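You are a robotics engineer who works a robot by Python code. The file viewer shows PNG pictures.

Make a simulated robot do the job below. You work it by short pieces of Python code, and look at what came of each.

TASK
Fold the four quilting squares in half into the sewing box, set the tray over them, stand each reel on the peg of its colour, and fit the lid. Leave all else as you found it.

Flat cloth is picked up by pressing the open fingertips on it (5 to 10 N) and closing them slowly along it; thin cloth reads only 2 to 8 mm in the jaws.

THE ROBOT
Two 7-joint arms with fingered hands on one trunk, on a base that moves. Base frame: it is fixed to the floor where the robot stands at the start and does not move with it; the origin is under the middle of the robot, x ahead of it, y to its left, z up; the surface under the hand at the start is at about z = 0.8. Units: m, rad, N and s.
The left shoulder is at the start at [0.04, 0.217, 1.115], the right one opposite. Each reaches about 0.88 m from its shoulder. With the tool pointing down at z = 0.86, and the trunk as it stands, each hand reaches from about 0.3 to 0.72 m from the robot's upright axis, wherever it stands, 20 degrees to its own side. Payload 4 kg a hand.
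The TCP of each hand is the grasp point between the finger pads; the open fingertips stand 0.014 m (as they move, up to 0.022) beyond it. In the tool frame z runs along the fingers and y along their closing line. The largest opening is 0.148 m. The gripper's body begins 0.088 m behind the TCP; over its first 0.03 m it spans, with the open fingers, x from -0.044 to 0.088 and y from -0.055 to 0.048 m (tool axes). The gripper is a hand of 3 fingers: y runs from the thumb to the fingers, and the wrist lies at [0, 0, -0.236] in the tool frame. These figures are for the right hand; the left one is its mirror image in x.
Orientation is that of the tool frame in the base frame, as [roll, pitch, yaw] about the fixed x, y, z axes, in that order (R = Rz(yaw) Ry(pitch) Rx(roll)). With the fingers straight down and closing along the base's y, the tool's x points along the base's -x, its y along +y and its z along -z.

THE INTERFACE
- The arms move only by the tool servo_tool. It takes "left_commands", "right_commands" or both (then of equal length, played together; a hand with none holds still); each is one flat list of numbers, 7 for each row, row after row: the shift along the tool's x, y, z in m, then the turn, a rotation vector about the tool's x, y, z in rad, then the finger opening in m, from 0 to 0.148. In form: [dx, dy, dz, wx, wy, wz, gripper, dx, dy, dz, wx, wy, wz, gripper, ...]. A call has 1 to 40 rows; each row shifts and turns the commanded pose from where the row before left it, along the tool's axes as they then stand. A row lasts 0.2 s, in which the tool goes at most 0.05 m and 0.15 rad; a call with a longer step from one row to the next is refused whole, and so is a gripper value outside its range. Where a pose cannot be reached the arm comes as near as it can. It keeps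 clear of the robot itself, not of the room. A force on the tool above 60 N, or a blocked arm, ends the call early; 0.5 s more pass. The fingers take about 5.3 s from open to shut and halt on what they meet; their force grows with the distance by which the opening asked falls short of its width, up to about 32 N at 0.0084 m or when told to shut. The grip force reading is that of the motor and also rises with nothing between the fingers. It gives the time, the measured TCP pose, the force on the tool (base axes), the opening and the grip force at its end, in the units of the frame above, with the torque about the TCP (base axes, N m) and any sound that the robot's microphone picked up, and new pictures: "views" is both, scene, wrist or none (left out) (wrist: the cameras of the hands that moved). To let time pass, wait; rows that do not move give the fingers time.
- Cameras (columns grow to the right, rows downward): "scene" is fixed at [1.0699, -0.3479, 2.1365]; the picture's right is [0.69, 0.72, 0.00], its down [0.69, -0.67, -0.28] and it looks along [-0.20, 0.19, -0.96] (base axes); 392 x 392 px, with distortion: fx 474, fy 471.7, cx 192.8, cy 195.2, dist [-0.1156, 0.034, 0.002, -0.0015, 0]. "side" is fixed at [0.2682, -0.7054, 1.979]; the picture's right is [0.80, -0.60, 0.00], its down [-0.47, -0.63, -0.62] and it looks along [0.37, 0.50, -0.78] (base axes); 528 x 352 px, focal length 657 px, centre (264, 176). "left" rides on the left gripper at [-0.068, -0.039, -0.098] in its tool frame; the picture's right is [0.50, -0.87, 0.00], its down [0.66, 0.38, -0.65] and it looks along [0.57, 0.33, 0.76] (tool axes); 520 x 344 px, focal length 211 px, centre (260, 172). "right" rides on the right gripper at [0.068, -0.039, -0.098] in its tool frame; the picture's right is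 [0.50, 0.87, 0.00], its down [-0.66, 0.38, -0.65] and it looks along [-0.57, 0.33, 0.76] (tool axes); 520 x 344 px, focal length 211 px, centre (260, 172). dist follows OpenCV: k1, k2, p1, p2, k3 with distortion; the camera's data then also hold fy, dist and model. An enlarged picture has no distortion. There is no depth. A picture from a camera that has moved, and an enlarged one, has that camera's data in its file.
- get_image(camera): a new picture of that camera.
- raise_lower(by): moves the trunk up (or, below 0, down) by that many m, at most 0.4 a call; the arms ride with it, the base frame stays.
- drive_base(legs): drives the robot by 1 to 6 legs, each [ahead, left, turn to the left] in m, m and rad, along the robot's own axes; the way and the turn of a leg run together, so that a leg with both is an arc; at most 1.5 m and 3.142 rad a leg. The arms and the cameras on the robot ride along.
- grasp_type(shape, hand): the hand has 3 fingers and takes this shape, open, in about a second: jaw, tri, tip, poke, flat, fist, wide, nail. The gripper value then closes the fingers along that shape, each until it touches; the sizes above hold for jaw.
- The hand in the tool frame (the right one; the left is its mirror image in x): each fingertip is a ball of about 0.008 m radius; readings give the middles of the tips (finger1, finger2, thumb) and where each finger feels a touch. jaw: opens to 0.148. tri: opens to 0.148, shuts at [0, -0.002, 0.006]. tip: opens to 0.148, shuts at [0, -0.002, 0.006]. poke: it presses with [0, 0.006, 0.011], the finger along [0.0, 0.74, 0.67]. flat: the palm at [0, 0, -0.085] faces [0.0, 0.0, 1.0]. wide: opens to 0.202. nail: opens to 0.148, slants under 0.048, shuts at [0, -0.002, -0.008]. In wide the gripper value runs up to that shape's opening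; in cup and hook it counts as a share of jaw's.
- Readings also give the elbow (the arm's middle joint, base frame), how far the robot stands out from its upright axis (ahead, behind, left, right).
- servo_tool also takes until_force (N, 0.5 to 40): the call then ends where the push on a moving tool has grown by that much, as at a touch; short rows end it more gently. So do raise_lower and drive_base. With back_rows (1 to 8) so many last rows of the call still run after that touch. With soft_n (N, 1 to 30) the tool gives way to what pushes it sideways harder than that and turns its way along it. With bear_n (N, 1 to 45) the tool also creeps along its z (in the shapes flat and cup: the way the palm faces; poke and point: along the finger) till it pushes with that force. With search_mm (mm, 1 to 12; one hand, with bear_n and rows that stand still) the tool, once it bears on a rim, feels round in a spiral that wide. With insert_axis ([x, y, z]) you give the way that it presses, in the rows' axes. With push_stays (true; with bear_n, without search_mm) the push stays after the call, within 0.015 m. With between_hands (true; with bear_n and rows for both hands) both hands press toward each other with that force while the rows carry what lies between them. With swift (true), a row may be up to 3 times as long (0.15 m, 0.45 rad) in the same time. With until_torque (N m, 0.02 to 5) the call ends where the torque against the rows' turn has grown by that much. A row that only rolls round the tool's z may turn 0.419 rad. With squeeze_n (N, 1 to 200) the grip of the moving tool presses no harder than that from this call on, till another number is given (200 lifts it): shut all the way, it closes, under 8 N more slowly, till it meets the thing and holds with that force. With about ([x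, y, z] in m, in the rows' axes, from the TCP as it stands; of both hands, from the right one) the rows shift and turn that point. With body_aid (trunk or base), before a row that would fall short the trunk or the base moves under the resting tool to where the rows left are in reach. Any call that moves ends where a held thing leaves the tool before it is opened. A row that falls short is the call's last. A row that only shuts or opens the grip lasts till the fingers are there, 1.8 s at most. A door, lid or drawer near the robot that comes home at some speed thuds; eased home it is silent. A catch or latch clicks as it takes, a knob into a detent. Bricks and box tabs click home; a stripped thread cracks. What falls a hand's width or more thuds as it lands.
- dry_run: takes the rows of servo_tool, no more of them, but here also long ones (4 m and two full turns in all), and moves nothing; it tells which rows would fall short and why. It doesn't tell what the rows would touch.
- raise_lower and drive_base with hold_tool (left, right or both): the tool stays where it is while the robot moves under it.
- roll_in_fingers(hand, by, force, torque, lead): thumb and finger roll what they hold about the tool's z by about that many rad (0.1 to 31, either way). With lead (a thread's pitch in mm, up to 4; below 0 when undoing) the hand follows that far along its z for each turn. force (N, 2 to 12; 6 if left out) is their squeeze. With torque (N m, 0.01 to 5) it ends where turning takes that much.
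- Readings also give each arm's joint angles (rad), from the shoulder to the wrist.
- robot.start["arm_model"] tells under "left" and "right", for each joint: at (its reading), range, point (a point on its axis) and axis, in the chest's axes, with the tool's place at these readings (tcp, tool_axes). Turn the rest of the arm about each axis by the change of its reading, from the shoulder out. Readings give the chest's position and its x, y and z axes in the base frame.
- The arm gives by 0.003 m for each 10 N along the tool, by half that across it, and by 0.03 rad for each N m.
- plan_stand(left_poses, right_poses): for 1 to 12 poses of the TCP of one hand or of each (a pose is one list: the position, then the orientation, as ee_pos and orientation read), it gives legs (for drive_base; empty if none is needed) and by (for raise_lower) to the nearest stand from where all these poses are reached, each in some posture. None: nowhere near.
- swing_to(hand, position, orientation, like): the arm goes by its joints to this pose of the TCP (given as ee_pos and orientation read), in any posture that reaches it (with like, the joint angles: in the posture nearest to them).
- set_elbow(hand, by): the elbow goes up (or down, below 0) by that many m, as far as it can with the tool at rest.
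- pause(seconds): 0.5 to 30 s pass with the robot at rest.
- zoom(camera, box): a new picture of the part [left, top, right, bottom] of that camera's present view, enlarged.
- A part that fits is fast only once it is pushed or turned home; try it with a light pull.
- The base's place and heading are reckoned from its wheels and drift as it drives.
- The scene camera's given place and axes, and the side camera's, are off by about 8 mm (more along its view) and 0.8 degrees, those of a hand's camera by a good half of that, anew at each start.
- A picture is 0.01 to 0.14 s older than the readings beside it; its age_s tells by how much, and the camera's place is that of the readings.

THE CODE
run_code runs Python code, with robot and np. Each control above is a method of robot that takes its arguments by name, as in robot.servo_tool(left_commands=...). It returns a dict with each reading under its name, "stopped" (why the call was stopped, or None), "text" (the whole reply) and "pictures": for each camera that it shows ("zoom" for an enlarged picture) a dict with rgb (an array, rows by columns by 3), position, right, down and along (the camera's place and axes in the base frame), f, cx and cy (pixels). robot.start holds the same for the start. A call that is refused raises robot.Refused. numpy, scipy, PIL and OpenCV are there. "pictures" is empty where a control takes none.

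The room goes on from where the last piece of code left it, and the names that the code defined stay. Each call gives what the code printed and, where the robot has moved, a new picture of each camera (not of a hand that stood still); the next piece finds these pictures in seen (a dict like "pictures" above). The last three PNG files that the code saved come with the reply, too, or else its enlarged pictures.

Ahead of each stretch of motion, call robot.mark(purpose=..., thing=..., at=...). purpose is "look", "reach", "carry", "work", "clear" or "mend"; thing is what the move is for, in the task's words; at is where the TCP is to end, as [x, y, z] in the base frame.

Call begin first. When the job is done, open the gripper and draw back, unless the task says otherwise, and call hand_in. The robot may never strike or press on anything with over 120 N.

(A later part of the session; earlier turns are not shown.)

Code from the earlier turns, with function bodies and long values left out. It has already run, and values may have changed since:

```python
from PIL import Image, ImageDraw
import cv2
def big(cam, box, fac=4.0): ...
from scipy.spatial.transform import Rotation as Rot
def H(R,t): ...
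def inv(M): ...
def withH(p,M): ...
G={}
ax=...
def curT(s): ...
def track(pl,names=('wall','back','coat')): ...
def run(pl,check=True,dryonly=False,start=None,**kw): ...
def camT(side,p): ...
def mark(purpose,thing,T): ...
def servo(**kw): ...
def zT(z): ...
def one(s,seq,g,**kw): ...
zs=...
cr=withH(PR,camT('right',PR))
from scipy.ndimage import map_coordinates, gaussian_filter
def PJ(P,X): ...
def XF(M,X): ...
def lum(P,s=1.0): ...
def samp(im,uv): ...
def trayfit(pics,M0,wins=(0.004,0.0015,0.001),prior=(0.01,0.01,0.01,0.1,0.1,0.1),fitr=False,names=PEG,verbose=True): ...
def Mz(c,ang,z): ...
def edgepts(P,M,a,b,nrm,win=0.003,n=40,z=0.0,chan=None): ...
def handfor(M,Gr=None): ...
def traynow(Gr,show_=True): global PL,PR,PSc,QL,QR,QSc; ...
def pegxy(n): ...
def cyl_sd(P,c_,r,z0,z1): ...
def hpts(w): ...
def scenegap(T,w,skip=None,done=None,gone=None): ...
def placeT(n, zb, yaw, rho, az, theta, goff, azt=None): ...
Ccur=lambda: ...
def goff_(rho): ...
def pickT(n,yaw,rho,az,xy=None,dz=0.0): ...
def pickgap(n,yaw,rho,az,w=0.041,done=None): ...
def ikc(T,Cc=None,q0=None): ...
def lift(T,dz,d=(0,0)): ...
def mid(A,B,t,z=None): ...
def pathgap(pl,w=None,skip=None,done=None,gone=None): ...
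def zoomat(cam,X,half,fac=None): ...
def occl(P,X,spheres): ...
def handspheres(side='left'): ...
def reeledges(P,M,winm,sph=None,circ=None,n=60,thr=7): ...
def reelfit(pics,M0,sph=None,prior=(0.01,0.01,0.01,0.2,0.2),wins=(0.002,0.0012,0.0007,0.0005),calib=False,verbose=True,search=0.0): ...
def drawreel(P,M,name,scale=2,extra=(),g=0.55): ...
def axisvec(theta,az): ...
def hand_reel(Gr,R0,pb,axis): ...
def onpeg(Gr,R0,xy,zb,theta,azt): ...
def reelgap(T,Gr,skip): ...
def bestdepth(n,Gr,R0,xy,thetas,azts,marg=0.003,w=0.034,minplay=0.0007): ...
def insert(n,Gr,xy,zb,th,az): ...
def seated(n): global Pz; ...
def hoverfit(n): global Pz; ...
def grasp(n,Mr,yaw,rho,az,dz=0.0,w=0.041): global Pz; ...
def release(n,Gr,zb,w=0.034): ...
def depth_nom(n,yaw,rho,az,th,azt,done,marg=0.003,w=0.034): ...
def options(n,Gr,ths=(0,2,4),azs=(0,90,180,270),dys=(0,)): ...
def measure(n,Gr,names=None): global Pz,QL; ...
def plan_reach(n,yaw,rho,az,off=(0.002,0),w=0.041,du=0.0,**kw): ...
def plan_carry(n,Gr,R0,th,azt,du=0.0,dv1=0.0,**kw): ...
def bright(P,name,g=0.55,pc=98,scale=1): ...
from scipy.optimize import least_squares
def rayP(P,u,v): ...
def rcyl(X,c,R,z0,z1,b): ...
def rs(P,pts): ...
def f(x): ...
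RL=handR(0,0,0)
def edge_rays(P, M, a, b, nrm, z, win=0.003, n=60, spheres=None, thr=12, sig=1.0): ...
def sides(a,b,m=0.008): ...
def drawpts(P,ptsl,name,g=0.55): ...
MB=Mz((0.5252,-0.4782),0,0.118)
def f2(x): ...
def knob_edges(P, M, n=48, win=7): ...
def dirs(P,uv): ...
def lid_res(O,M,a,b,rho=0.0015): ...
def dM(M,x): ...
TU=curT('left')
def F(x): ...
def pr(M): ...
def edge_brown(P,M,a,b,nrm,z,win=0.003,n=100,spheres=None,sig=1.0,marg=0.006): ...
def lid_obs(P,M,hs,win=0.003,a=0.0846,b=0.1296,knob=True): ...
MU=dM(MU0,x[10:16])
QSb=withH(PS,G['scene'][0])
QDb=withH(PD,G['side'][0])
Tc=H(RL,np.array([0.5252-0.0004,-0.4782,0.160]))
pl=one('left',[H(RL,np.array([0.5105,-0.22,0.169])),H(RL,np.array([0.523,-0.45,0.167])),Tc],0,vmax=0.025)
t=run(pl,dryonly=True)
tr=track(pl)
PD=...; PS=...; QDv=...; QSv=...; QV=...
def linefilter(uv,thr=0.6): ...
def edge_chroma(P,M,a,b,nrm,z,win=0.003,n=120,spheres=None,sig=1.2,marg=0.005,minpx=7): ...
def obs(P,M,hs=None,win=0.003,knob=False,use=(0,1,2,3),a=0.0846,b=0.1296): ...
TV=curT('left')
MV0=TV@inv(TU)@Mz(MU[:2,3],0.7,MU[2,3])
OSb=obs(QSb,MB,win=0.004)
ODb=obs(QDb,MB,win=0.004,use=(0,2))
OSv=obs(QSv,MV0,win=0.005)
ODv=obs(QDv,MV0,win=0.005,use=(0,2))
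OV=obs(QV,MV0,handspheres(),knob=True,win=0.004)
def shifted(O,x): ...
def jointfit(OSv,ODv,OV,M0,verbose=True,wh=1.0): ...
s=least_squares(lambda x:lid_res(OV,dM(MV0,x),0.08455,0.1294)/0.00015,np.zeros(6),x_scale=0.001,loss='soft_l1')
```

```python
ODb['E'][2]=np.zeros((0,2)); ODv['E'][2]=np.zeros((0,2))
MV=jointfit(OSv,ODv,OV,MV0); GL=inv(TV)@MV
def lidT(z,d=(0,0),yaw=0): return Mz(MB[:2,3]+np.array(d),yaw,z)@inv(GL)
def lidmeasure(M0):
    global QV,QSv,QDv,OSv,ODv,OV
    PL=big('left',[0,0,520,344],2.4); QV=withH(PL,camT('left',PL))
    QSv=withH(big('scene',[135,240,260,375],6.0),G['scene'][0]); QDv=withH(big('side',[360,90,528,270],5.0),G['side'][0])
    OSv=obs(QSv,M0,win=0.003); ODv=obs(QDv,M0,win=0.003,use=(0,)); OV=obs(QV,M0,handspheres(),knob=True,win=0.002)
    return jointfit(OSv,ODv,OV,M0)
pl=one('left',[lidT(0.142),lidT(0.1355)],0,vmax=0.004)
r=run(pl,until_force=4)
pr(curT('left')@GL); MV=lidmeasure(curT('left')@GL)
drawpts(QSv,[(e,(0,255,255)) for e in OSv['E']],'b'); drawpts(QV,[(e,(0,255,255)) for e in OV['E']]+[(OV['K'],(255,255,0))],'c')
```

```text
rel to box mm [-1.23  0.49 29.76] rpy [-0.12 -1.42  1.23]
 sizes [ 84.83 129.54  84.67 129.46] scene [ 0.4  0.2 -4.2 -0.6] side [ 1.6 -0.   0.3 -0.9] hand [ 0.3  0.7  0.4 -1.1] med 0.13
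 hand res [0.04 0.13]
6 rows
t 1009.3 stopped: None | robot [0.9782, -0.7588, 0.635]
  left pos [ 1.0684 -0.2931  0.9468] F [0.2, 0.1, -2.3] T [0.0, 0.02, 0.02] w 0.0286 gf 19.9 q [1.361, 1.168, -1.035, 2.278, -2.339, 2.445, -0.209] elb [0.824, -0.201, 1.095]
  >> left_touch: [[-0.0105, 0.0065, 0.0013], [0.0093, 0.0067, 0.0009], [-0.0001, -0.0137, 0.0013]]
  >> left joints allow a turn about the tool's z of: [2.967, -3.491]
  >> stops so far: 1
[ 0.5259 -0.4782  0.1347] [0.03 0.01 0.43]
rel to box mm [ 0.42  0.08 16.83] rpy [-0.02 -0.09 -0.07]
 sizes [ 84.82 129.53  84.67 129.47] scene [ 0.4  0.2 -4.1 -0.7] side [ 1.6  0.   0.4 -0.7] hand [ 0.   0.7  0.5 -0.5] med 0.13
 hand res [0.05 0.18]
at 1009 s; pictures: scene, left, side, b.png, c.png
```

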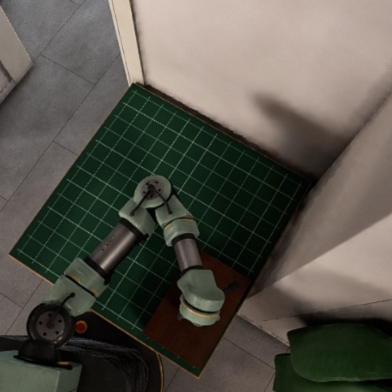

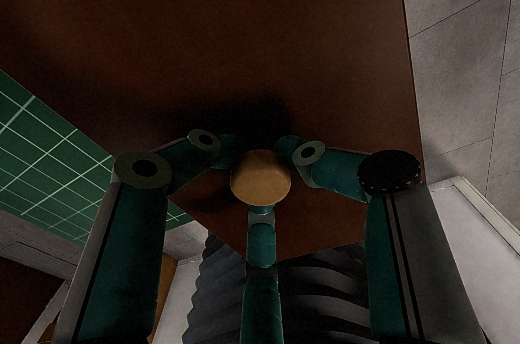

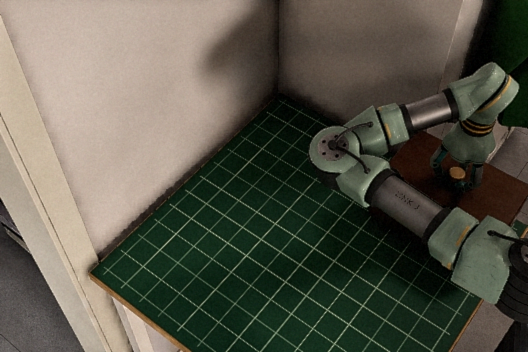

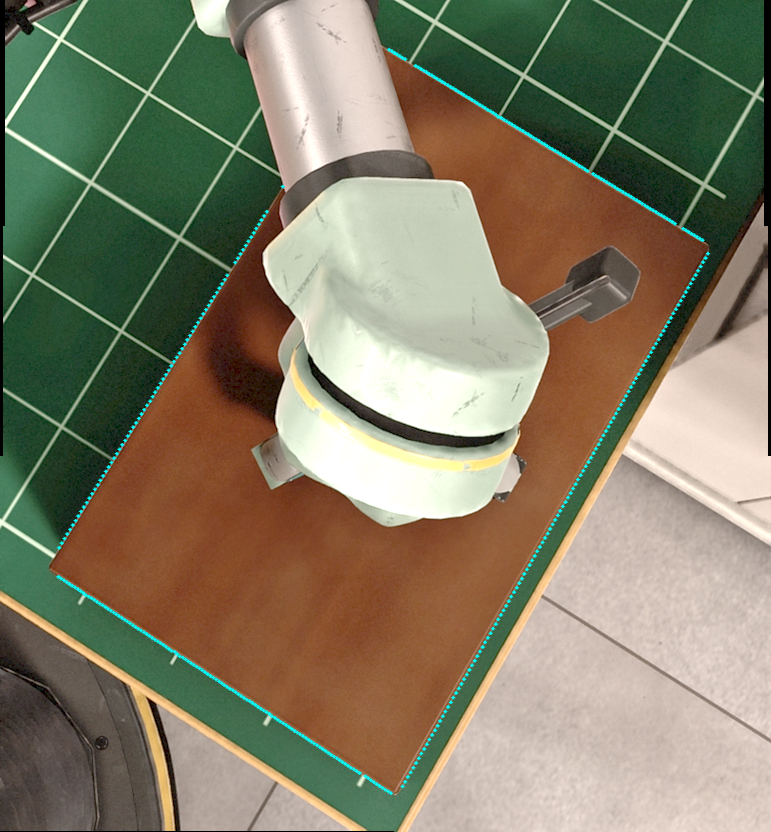

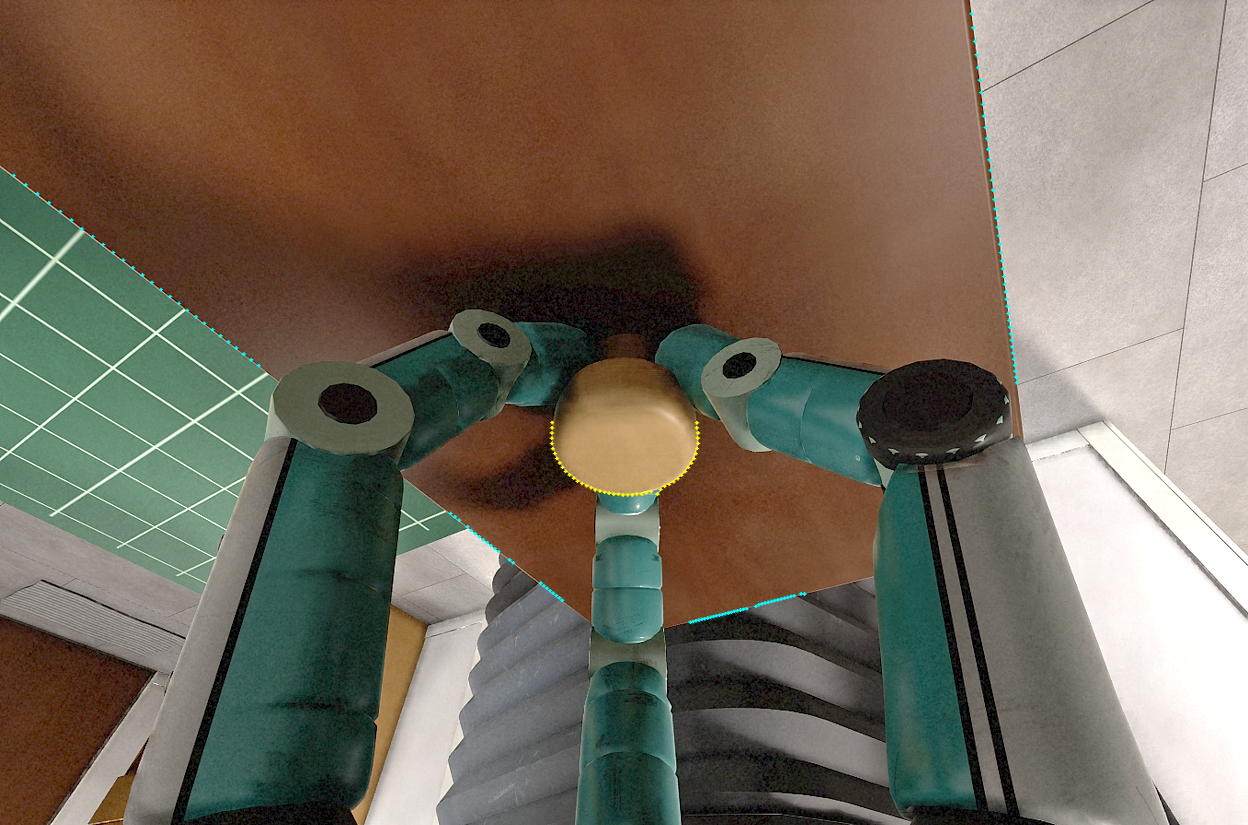

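```python
GL=inv(curT('left'))@MV
mark('work','lid',lidT(0.1235))
pl=one('left',[lidT(0.1325),lidT(0.1215)],0,vmax=0.002)
r=run(pl,until_force=7); print(r['text'][:900])
pr(curT('left')@GL); MV=lidmeasure(curT('left')@GL)
Ps=zoomat('side',np.array([0.54,-0.607,0.12]),32); bright(Ps,'a',scale=2)
```

```text
9 rows
t 1011.7 stopped: stopped in row 9 (left hand): the force on the tool changed by as much as was asked; the commanded pose now lies on the row's line, as far along as the tool got | robot [0.9782, -0.7588, 0.635]
  left pos [ 1.0679 -0.2932  0.9373] F [0.2, 0.4, -0.1] T [0.07, 0.07, 0.01] w 0.0287 gf 20.2 q [1.33, 1.171, -1.033, 2.285, -2.344, 2.416, -0.194] elb [0.821, -0.202, 1.09]
  >> left_touch: [[-0.0108, 0.0066, -0.0001], [0.0088, 0.0072, 0.0014], [0.0005, -0.0134, 0.003]]
  >> left joints allow a turn about the tool's z of: [2.967, -3.491]
  >> stops so far: 1
  >> stopped in row 9 (left hand): the force on the tool changed by as much as was asked; the commanded pose now lies on the row's line, as far along as the tool got
time: 1011.7
left_ee_pos: [1.0679, -0.2932, 0.9373]
left_orientation: [3.119, 0.002, -1.318]
left_wrist_force: [0.2, 0.4, -0.1]
left_wrist_torque: [0.07, 0.07, 0.01]
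left_grip_width: 0.0287
left_gripper_force: 20.2
left_shape: jaw
left_fingertips: [[-0.0145, 0.0093, 0.0028], [0.0128, 0.0092, 0.0037], [-0.0003, -0.0146, 0.003]]
left_touch: [[-0.0108, 0.0066, -0.0001], [0.0088, 0.0072, 0.0014], [0.0005, -0.0134, 0.003]]
left_joint angles: [1.33, 1.171, -1.033, 2.285, -2.344, 2.416, -0.194]
left_elbow: [0.821, -0.202, 1.09]
right_ee_pos: [1.3646, -0.591, 1.0903]
right_orientation: [-3.136, 0.56, -1.578]
right_wrist_force: [-0.6, 0.2, 0.8]
right_wrist_torque: [-0.13, -0.05, -0.02]
right_grip_width: 0.0334
right_gripper_force: 0.0
right_shape: jaw
right_fingertips: [[0.0208, 0.0122, 0.0069], [-0.0198, 0.012, 0.0051], [0.0003, -0.0247, 0.0063]]
right_joint angles: [1.698, 0.737, -1.018, 2.253,
[ 0.5251 -0.4781  0.1253] [-0.02 -0.2  -0.07]
rel to box mm [-0.29  0.14  7.44] rpy [-0.03 -0.18 -0.15]
 sizes [ 84.8  129.5   84.67 129.46] scene [ 0.4  0.2 -4.2 -0.7] side [ 1.6  0.   0.4 -0.7] hand [0.2 0.5 0.5 0.1] med 0.13
 hand res [0.05 0.19]
at 1012 s; pictures: scene, left, side, a.png
```

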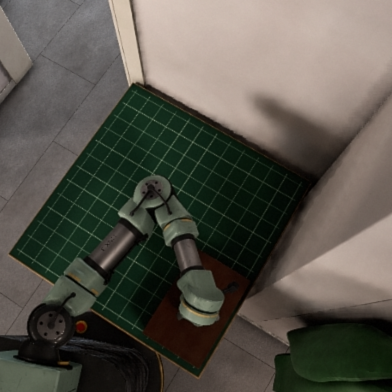

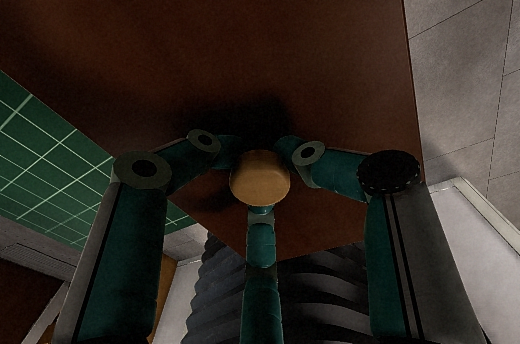

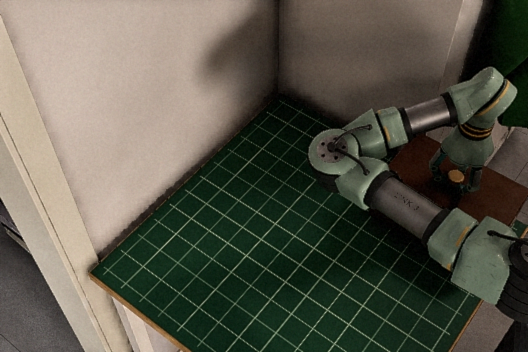

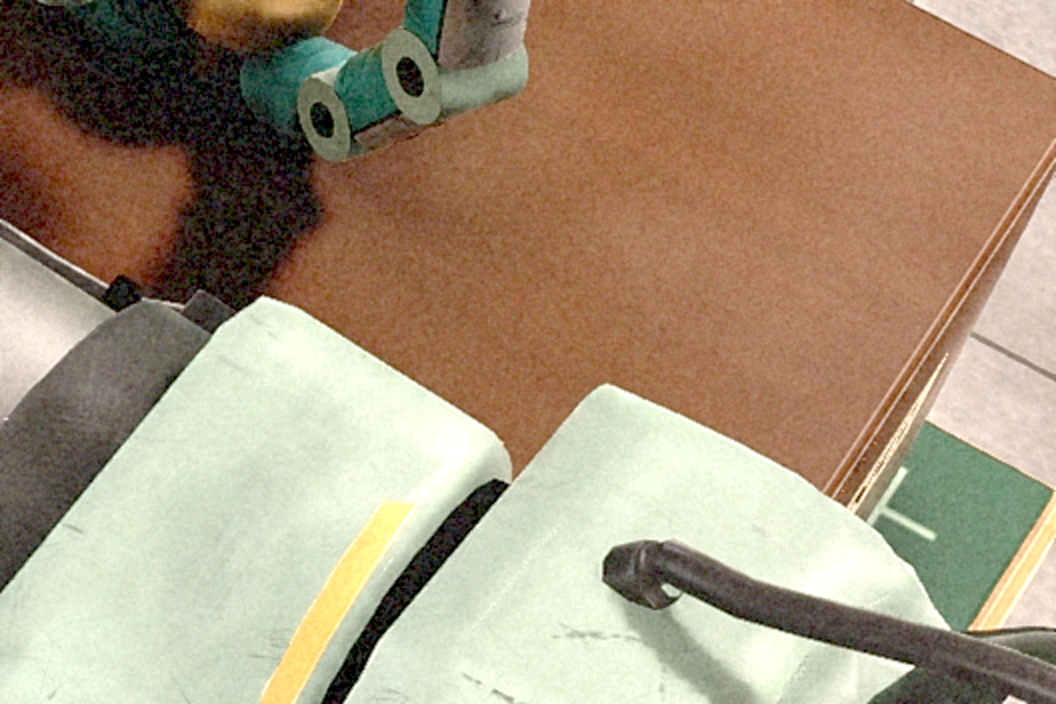

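```python
r=servo(left_commands=[0,0,0,0,0,0,0]*8,bear_n=20)
print([l for l in r['text'].split('\n') if not l.startswith(('right_','left_'))])
pr(curT('left')@GL); MV=lidmeasure(curT('left')@GL)
```

```text
t 1013.6 stopped: None | robot [0.9782, -0.7588, 0.635]
  left pos [ 1.0684 -0.2933  0.9365] F [0.5, 2.0, 16.9] T [0.06, -0.04, 0.03] w 0.0296 gf 19.7 q [1.319, 1.175, -1.028, 2.288, -2.346, 2.403, -0.187] elb [0.82, -0.203, 1.089]
  >> left_touch: [[-0.0102, 0.0088, 0.002], [0.0088, 0.0076, 0.0012], [0.0001, -0.0124, 0.005]]
  >> left joints allow a turn about the tool's z of: [2.967, -3.491]
  >> stops so far: 1
['time: 1013.6', "left joints allow a turn about the tool's z of: [2.967, -3.491]", 'trunk travel left (down, up): [-0.285, 0.221]', 'robot x, y, heading: [0.9782, -0.7588, 0.635]', 'stands out: [0.46, 0.28, 0.62, 0.52]', 'chest position: [0.9827, -0.7585, 1.1138]', 'chest axes: [[0.8037, 0.595, -0.0029], [-0.595, 0.8038, 0.0001], [0.0024, 0.0017, 1.0]]', 'stops so far: 1']
[ 0.5257 -0.4783  0.1245] [ 0.14 -0.72  0.16]
rel to box mm [-0.28  0.05  7.41] rpy [-0.01 -0.2  -0.15]
 sizes [ 84.8  129.49  84.66 129.45] scene [ 0.4  0.2 -4.3 -0.7] side [ 1.6  0.   0.4 -0.8] hand [0.2 0.6 0.7 0.3] med 0.13
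 hand res [0.04 0.24]
at 1014 s; pictures: scene, side, 3610_zoom.png, 3611_zoom.png, 3612_zoom.png
```

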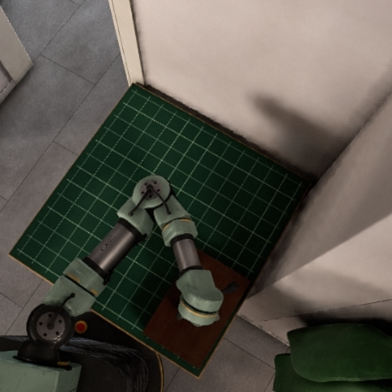

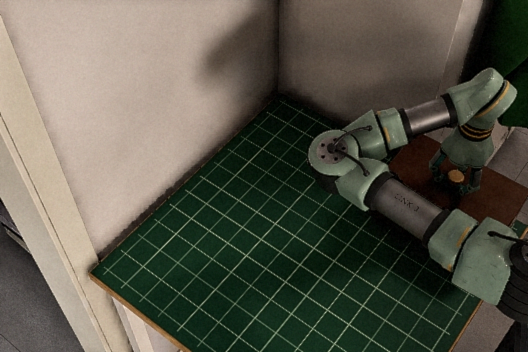

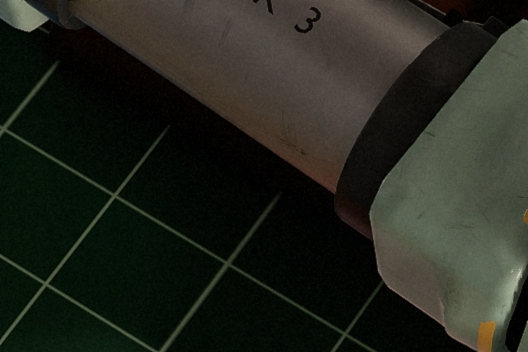

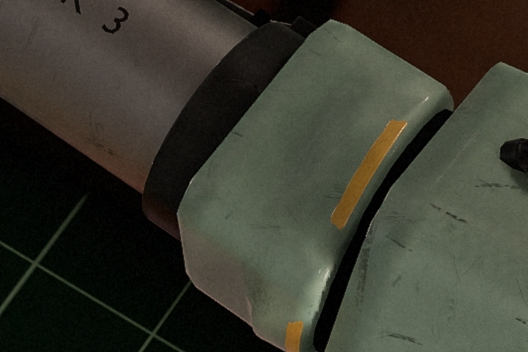

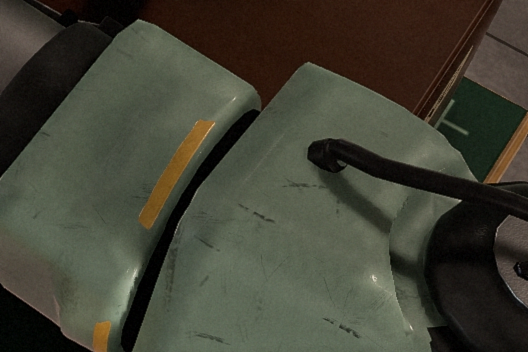

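```python
P0=robot.get_image(camera='right')['pictures']['right']; P0=withH(P0,camT('right',P0)); bright(P0,'a',scale=2)
print(np.round(P0['position'],3),np.round(P0['along'],2),PJ(P0,[[0.44,-0.607,0.12],[0.61,-0.607,0.12],[0.61,-0.35,0.12]]))
Ps=zoomat('side',np.array([0.44,-0.45,0.12]),32); bright(Ps,'b',scale=2)
```

```text
[ 0.74  -0.96   0.333] [-0.07  0.94 -0.34] [[399.8016 176.4593]
 [321.4548 149.8143]
 [284.7635 183.3863]]
at 1014 s; pictures: a.png, b.png
```

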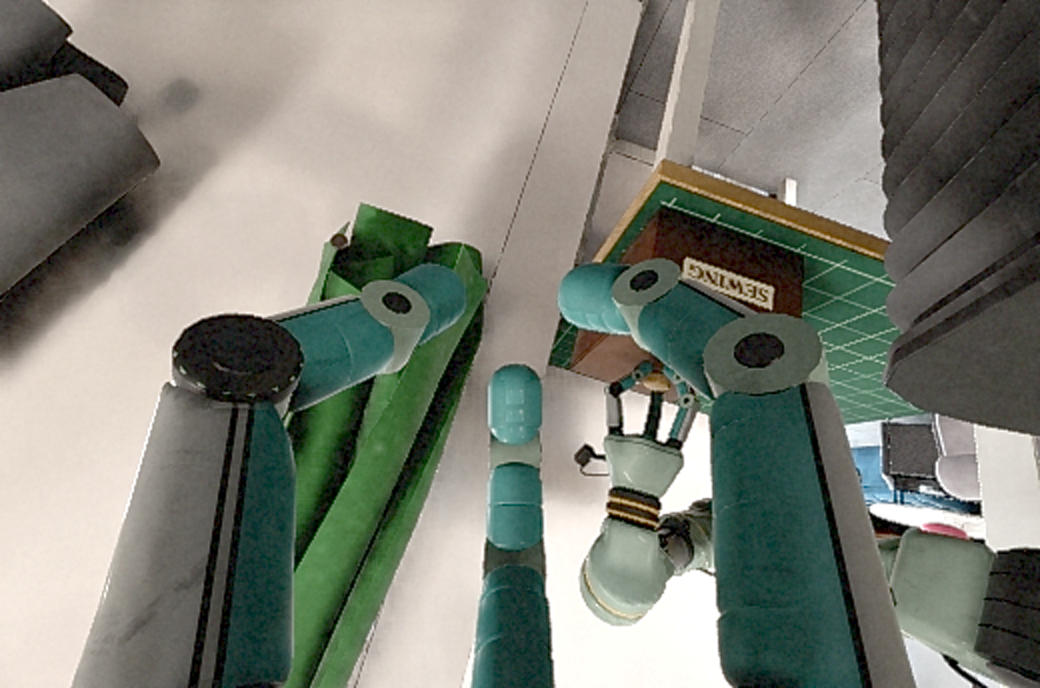

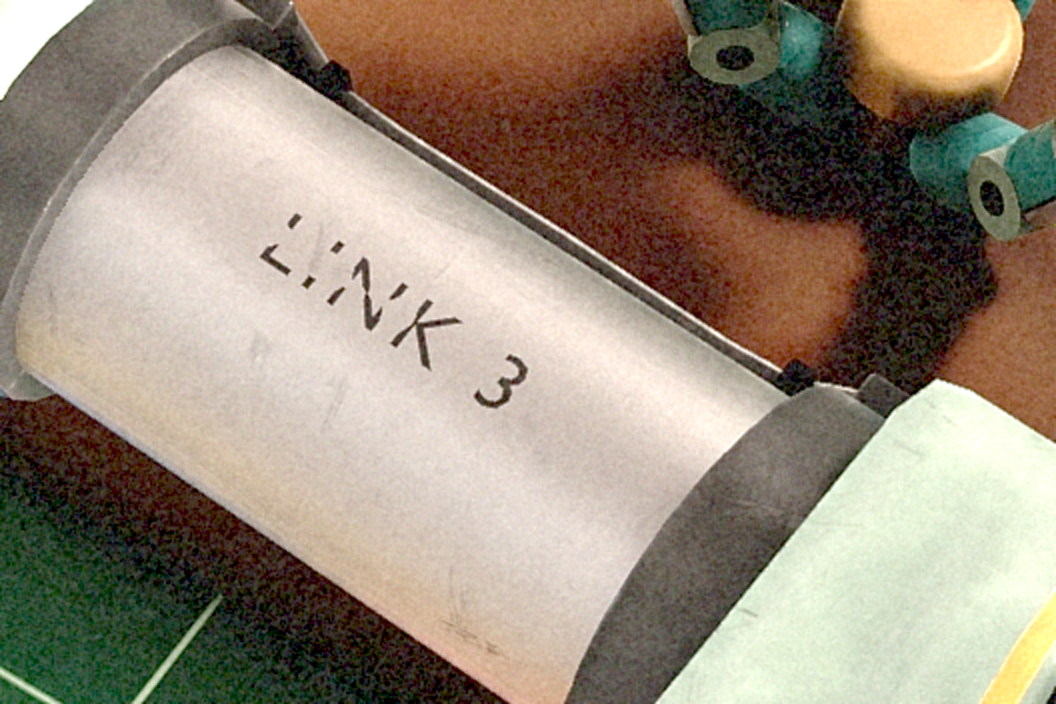

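```python
def zavg(cam,box,n=6):
    Ps_=[robot.zoom(camera=cam,box=box)['pictures']['zoom'] for _ in range(n)]
    p=dict(Ps_[0]); p['rgb']=np.mean([q['rgb'].astype(float) for q in Ps_],0)
    return withH(p,camT(cam,p) if cam in('left','right') else G[cam][0])
Pr=zavg('right',[270,155,330,195])
X=[[0.6098,v,z] for v in (-0.36,-0.40,-0.44) for z in (0.118,0.1254)]
im=(255*np.clip(Pr['rgb']/np.percentile(Pr['rgb'],70),0,1)**0.7).astype(np.uint8); im=cv2.resize(im,None,fx=2,fy=2,interpolation=cv2.INTER_CUBIC)
for u,v in PJ(Pr,X): cv2.circle(im,(int(u*2),int(v*2)),3,(0,255,255),-1)
Image.fromarray(im).save('a.png')
Pr2=zavg('right',[365,135,425,175]); im=(255*np.clip(Pr2['rgb']/np.percentile(Pr2['rgb'],80),0,1)**0.6).astype(np.uint8); Image.fromarray(cv2.resize(im,None,fx=2,fy=2,interpolation=cv2.INTER_CUBIC)).save('b.png')
Pd=zavg('side',[480,185,528,230]); bright(Pd,'c',scale=2)
```

```text
at 1014 s; pictures: a.png, b.png, c.png
```

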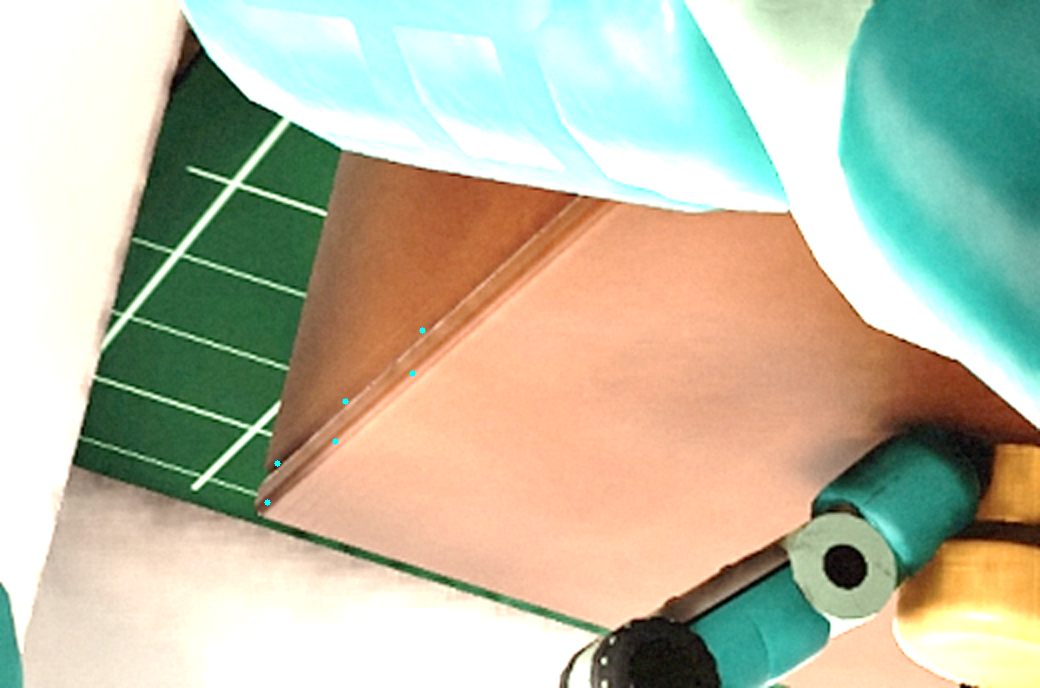

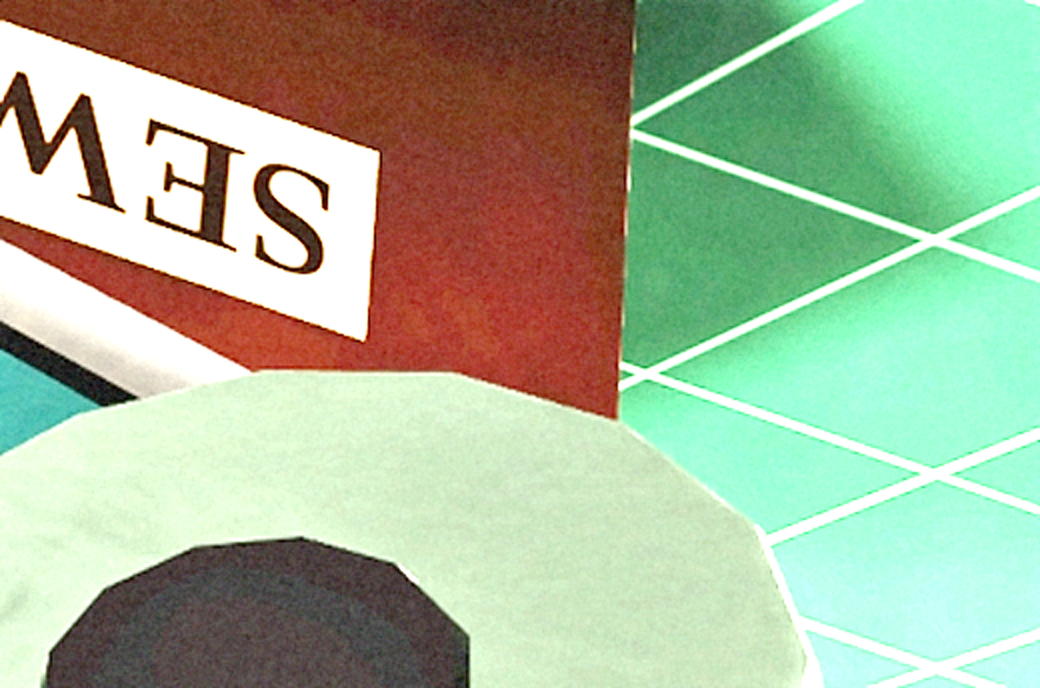

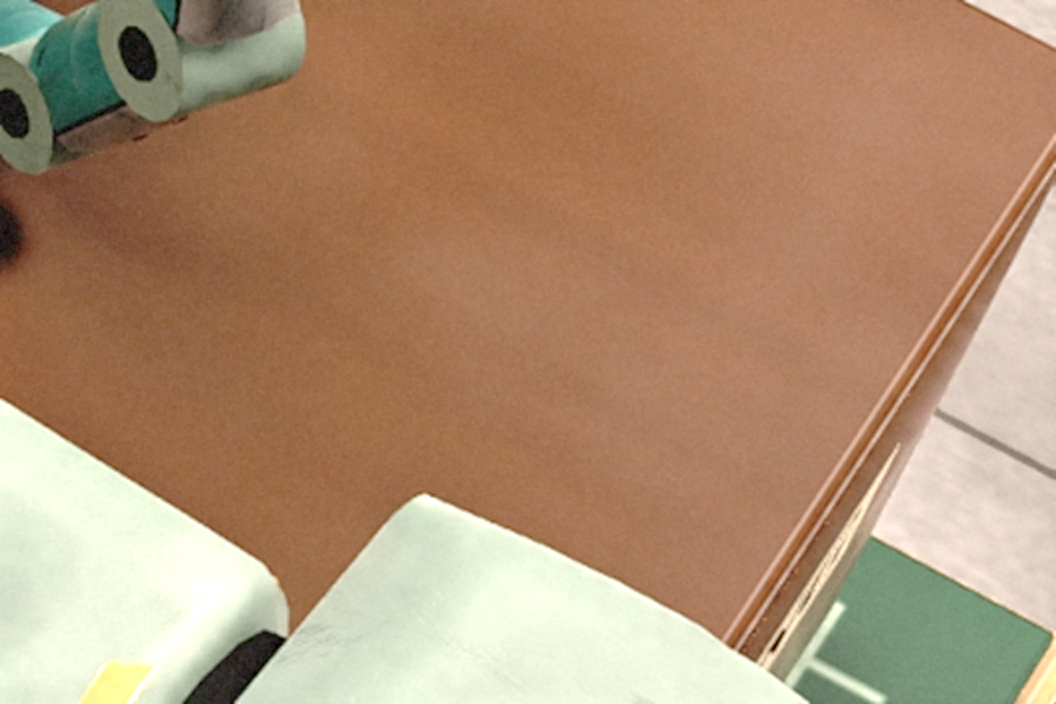

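```python
r0=robot.get_image(camera='left'); print({k:v for k,v in r0.items() if k in('left_wrist_force','left_ee_pos','time')})
Thome=curT('left').copy(); Mhome=MV.copy()
mark('work','lid',lift(Thome,0.003))
r=servo(left_commands=[0,0,-0.001,0,0,0,0]*4+[0,0,0,0,0,0,0]*2,until_force=8)
print([l for l in r['text'].split('\n') if 'sound' in l or 'heard' in l])
pr(curT('left')@GL); MV=lidmeasure(curT('left')@GL)
Pr3=zavg('right',[270,155,330,195]); im=(255*np.clip(Pr3['rgb']/np.percentile(Pr3['rgb'],70),0,1)**0.7).astype(np.uint8); Image.fromarray(cv2.resize(im,None,fx=2,fy=2,interpolation=cv2.INTER_CUBIC)).save('a.png')
```

```text
{}
t 1015.0 stopped: None | robot [0.9783, -0.7588, 0.635]
  left pos [ 1.068  -0.2933  0.9367] F [1.4, 0.8, 7.0] T [0.12, 0.03, 0.02] w 0.0299 gf 19.5 q [1.325, 1.175, -1.03, 2.288, -2.342, 2.409, -0.19] elb [0.82, -0.202, 1.089]
  >> left_touch: [[-0.0101, 0.0077, 0.0019], [0.0083, 0.0069, 0.0016], [-0.0006, -0.0126, 0.0024]]
  >> left joints allow a turn about the tool's z of: [2.967, -3.491]
  >> stops so far: 1
[]
[ 0.5253 -0.4782  0.1247] [ 0.03 -0.37 -0.07]
rel to box mm [-0.28  0.05  7.47] rpy [-0.03 -0.16 -0.15]
 sizes [ 84.8  129.5   84.67 129.46] scene [ 0.4  0.2 -4.2 -0.7] side [ 1.6  0.   0.4 -0.7] hand [0.3 0.5 0.7 0.1] med 0.13
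 hand res [0.04 0.2 ]
at 1015 s; pictures: scene, side, a.png
```

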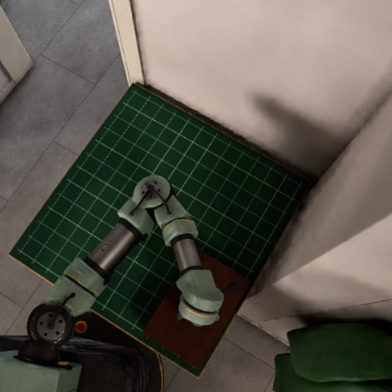

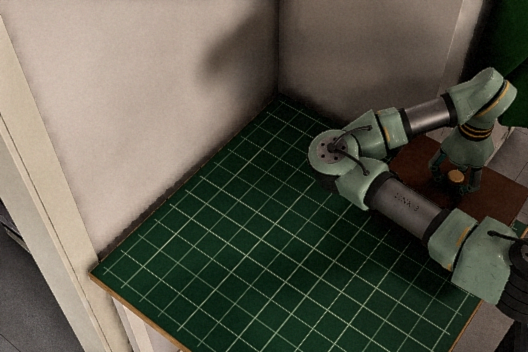

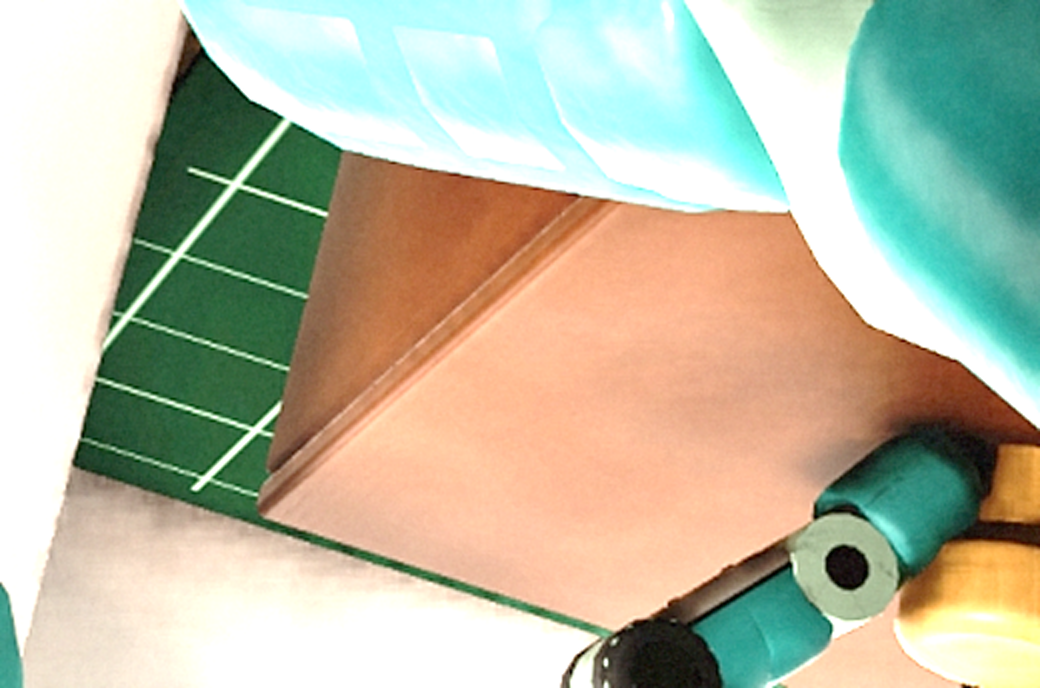

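```python
r=servo(left_commands=[0,0,-0.0015,0,0,0,0]*4+[0,0,0,0,0,0,0]*2,until_force=18)
print([l for l in r['text'].split('\n') if not l.startswith(('right_','left','trunk','robot','stands','chest'))])
pr(curT('left')@GL); MV=lidmeasure(curT('left')@GL)
Pr3=zavg('right',[270,155,330,195]); im=(255*np.clip(Pr3['rgb']/np.percentile(Pr3['rgb'],70),0,1)**0.7).astype(np.uint8); Image.fromarray(cv2.resize(im,None,fx=2,fy=2,interpolation=cv2.INTER_CUBIC)).save('a.png')
```

```text
t 1016.4 stopped: None | robot [0.9782, -0.7588, 0.635]
  left pos [ 1.0675 -0.2937  0.9391] F [0.8, 0.2, -2.3] T [-0.02, 0.15, 0.01] w 0.0295 gf 20.3 q [1.337, 1.173, -1.035, 2.286, -2.34, 2.419, -0.194] elb [0.821, -0.202, 1.091]
  >> left_touch: [[-0.0104, 0.0067, 0.0013], [0.009, 0.0067, 0.0005], [-0.001, -0.0125, 0.0009]]
  >> left joints allow a turn about the tool's z of: [2.967, -3.491]
  >> stops so far: 1
['time: 1016.4', 'stops so far: 1']
[ 0.5246 -0.4785  0.1271] [-0.02 -0.09 -0.07]
rel to box mm [-0.69 -0.21  9.36] rpy [0.43 0.02 0.08]
 sizes [ 84.83 129.5   84.65 129.43] scene [ 0.4  0.2 -4.5 -0.6] side [ 1.6  0.   0.4 -0.9] hand [ 0.1  0.8  0.5 -0.2] med 0.13
 hand res [0.04 0.23]
at 1016 s; pictures: scene, side, a.png
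```

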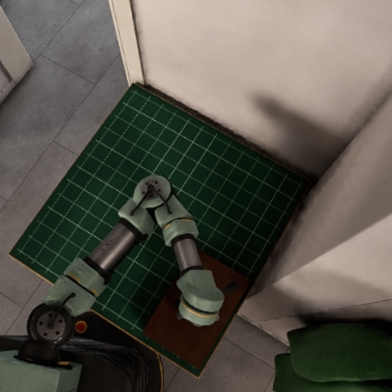

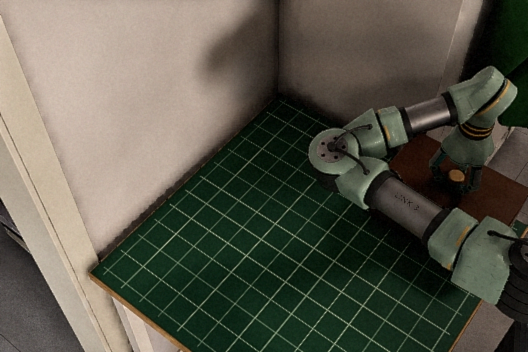

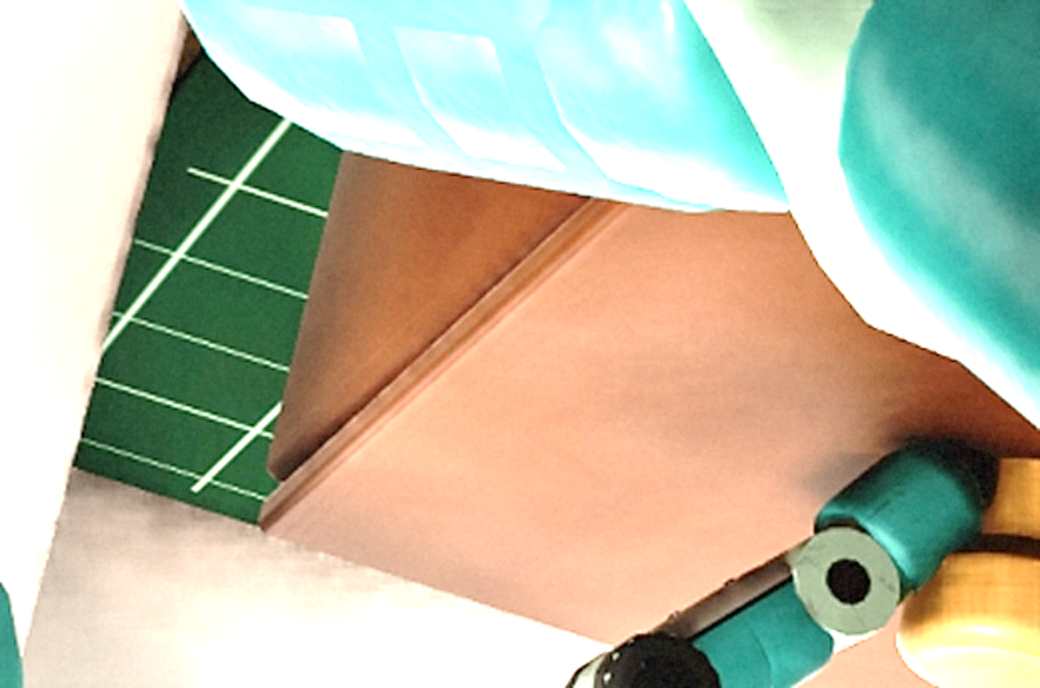

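```python
import matplotlib; matplotlib.use('Agg'); import matplotlib.pyplot as plt
fig,ax=plt.subplots(2,1,figsize=(11,9))
zs=np.linspace(0.108,0.134,209)
for P,nm in ((Pr,'home'),(Pr3,'lifted')):
    for a_,(v0,v1) in zip(ax,((-0.40,-0.37),(-0.49,-0.45))):
        prof=np.mean([samp(P['rgb'].sum(2),PJ(P,np.c_[0.6098+0*zs,v+0*zs,zs])) for v in np.linspace(v0,v1,30)],0)
        a_.plot(zs*1000,prof,label=nm); a_.grid(True); a_.legend(); a_.set_xticks(range(108,135))
plt.savefig('a.png')
cr=lambda P:cv2.resize((255*np.clip(P['rgb'][205:285,105:185]/np.percentile(P['rgb'],70),0,1)**0.7).astype(np.uint8),None,fx=8,fy=8,interpolation=cv2.INTER_CUBIC)
Image.fromarray(np.hstack([cr(Pr),cr(Pr3)])).save('b.png')
print(Pr['f'],np.linalg.norm(Pr['position']-np.array([0.61,-0.35,0.12])))
```

```text
Traceback (most recent call last):
  File "code442", line 1, in <module>
    import matplotlib; matplotlib.use('Agg'); import matplotlib.pyplot as plt
    ^^^^^^^^^^^^^^^^^
ModuleNotFoundError: No module named 'matplotlib'
at 1016 s; pictures: none, as the robot has not moved
```

```python
zs=np.linspace(0.108,0.134,209); im=np.full((800,1100,3),255,np.uint8)
for z in range(108,135):
    x=int(30+(z-108)*40); cv2.line(im,(x,0),(x,800),(220,220,220),1); cv2.putText(im,str(z),(x-14,795),0,0.4,(0,0,0))
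for k,(v0,v1) in enumerate(((-0.40,-0.37),(-0.49,-0.45))):
    pf=[np.mean([samp(P['rgb'].sum(2),PJ(P,np.c_[0.6098+0*zs,v+0*zs,zs])) for v in np.linspace(v0,v1,30)],0) for P in (Pr,Pr3)]
    lo,hi=np.min(pf),np.max(pf)
    for p,col in zip(pf,((0,0,255),(255,0,0))):
        cv2.polylines(im,[np.c_[30+(zs-0.108)*40000,380*k+370-(p-lo)/(hi-lo)*350].astype(np.int32)],False,col,2)
Image.fromarray(im).save('a.png')
cr=lambda P:cv2.resize((255*np.clip(P['rgb'][205:285,105:185]/np.percentile(P['rgb'],70),0,1)**0.7).astype(np.uint8),None,fx=8,fy=8,interpolation=cv2.INTER_CUBIC)
Image.fromarray(np.hstack([cr(Pr),cr(Pr3)])).save('b.png')
print(Pr['f'],np.linalg.norm(Pr['position']-np.array([0.61,-0.35,0.12])))
```

```text
1815.2 0.6592240487862278
at 1016 s; pictures: a.png, b.png
```

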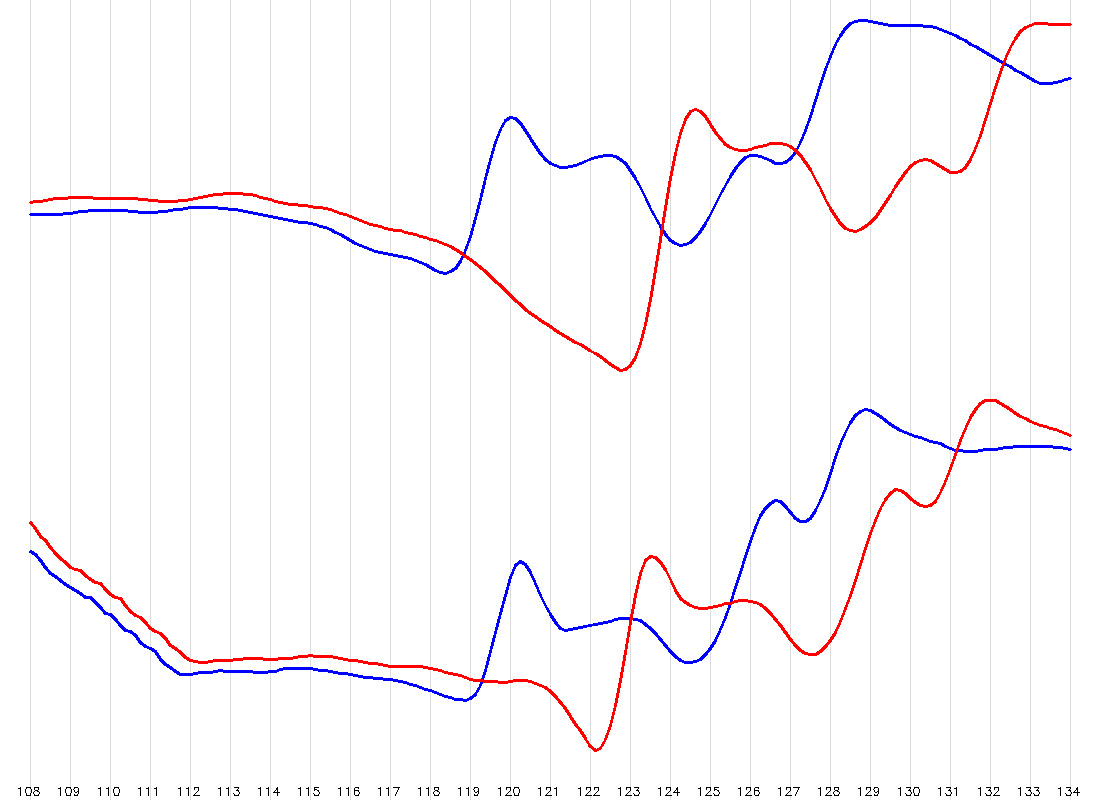

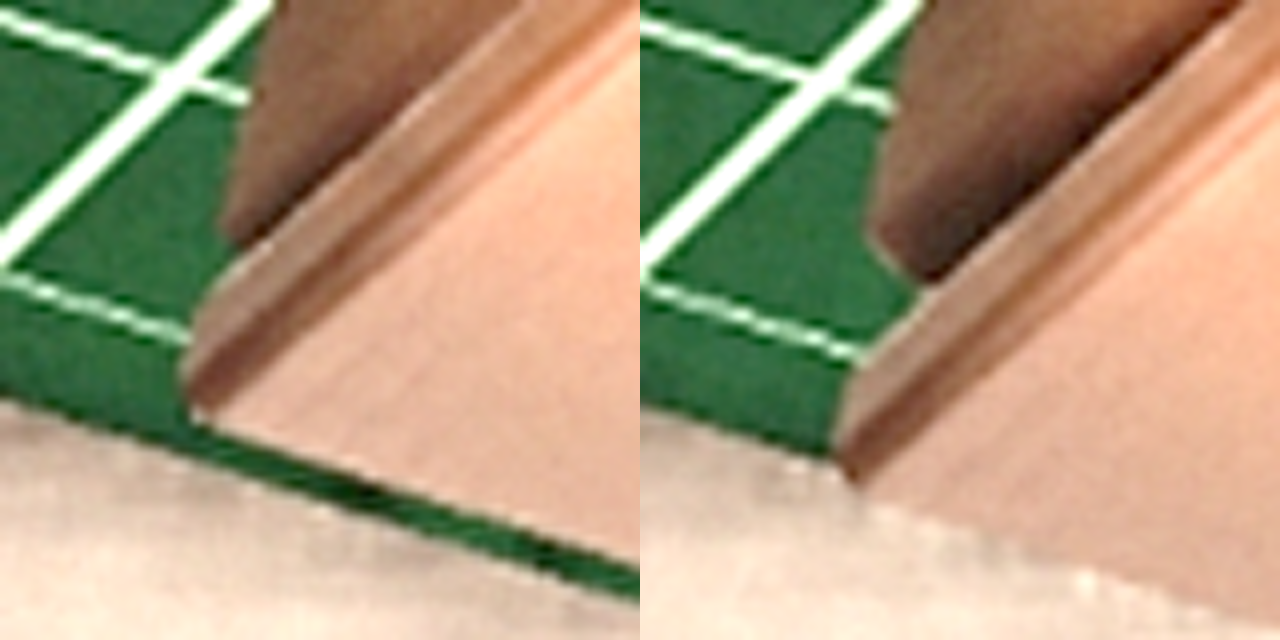

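```python
GL=inv(curT('left'))@MV
mark('work','lid',lidT(0.1254))
pl=one('left',[lidT(0.137),lidT(0.1372),lidT(0.1325),lidT(0.1225)],0,vmax=0.003)
r=run(pl,until_force=7)
pr(curT('left')@GL); MV=lidmeasure(curT('left')@GL); Image.fromarray(QSv['rgb'][::2,::2]).save('a.png')
```

```text
11 rows
t 1018.9 stopped: None | robot [0.9782, -0.7588, 0.635]
  left pos [ 1.0682 -0.2932  0.937 ] F [0.9, -0.6, 2.0] T [0.06, 0.03, 0.01] w 0.0296 gf 20.6 q [1.332, 1.173, -1.04, 2.276, -2.335, 2.41, -0.204] elb [0.821, -0.202, 1.09]
  >> left_touch: [[-0.0104, 0.0071, 0.0013], [0.0091, 0.0072, 0.0022], [-0.0007, -0.014, 0.0036]]
  >> left joints allow a turn about the tool's z of: [2.967, -3.491]
  >> stops so far: 1
[ 0.5253 -0.4782  0.1253] [ 0.14  0.19 -0.38]
rel to box mm [-0.02 -0.07  7.41] rpy [-0.03 -0.22 -0.27]
 sizes [ 84.8  129.51  84.67 129.47] scene [ 0.4  0.2 -4.2 -0.7] side [ 1.6  0.   0.4 -0.8] hand [ 0.   0.9  0.5 -0.2] med 0.13
 hand res [0.04 0.23]
at 1019 s; pictures: scene, side, a.png
```

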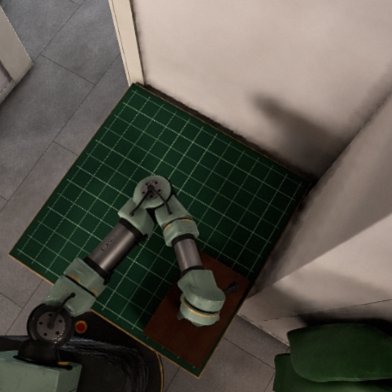

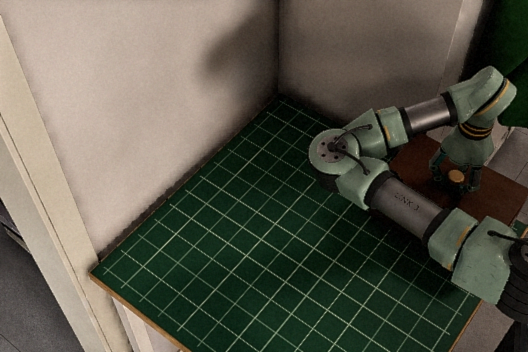

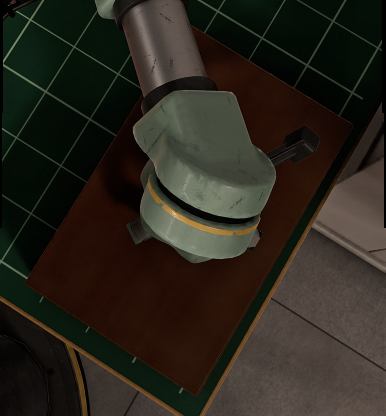

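```python
r=servo(left_commands=[0,0,0,0,0,0,0]*9,bear_n=40)
print([l for l in r['text'].split('\n') if not l.startswith(('right_','left','trunk','robot','stands','chest'))])
pr(curT('left')@GL); MV=lidmeasure(curT('left')@GL)
Pr4=zavg('right',[270,155,330,195]); Image.fromarray(np.hstack([cr(Pr),cr(Pr4)])).save('a.png')
```

```text
t 1020.8 stopped: None | robot [0.9782, -0.7588, 0.635]
  left pos [ 1.0691 -0.2933  0.9354] F [-3.1, 2.5, 36.0] T [0.14, -0.04, 0.05] w 0.0318 gf 20.2 q [1.318, 1.176, -1.033, 2.278, -2.339, 2.389, -0.194] elb [0.82, -0.203, 1.088]
  >> left_touch: [[-0.0103, 0.0074, 0.0026], [0.0101, 0.0058, 0.0028], [-0.0002, -0.0128, 0.004]]
  >> left joints allow a turn about the tool's z of: [2.967, -3.491]
  >> stops so far: 1
['time: 1020.8', 'stops so far: 1']
[ 0.5263 -0.4785  0.1237] [ 0.3  -0.61 -0.21]
rel to box mm [ 0.05 -0.17  7.42] rpy [ 0.01 -0.17 -0.27]
 sizes [ 84.78 129.49  84.66 129.45] scene [ 0.4  0.2 -4.3 -0.6] side [ 1.6  0.   0.4 -1. ] hand [ 0.   0.6  0.6 -0.1] med 0.13
 hand res [0.05 0.19]
at 1021 s; pictures: scene, side, a.png
```

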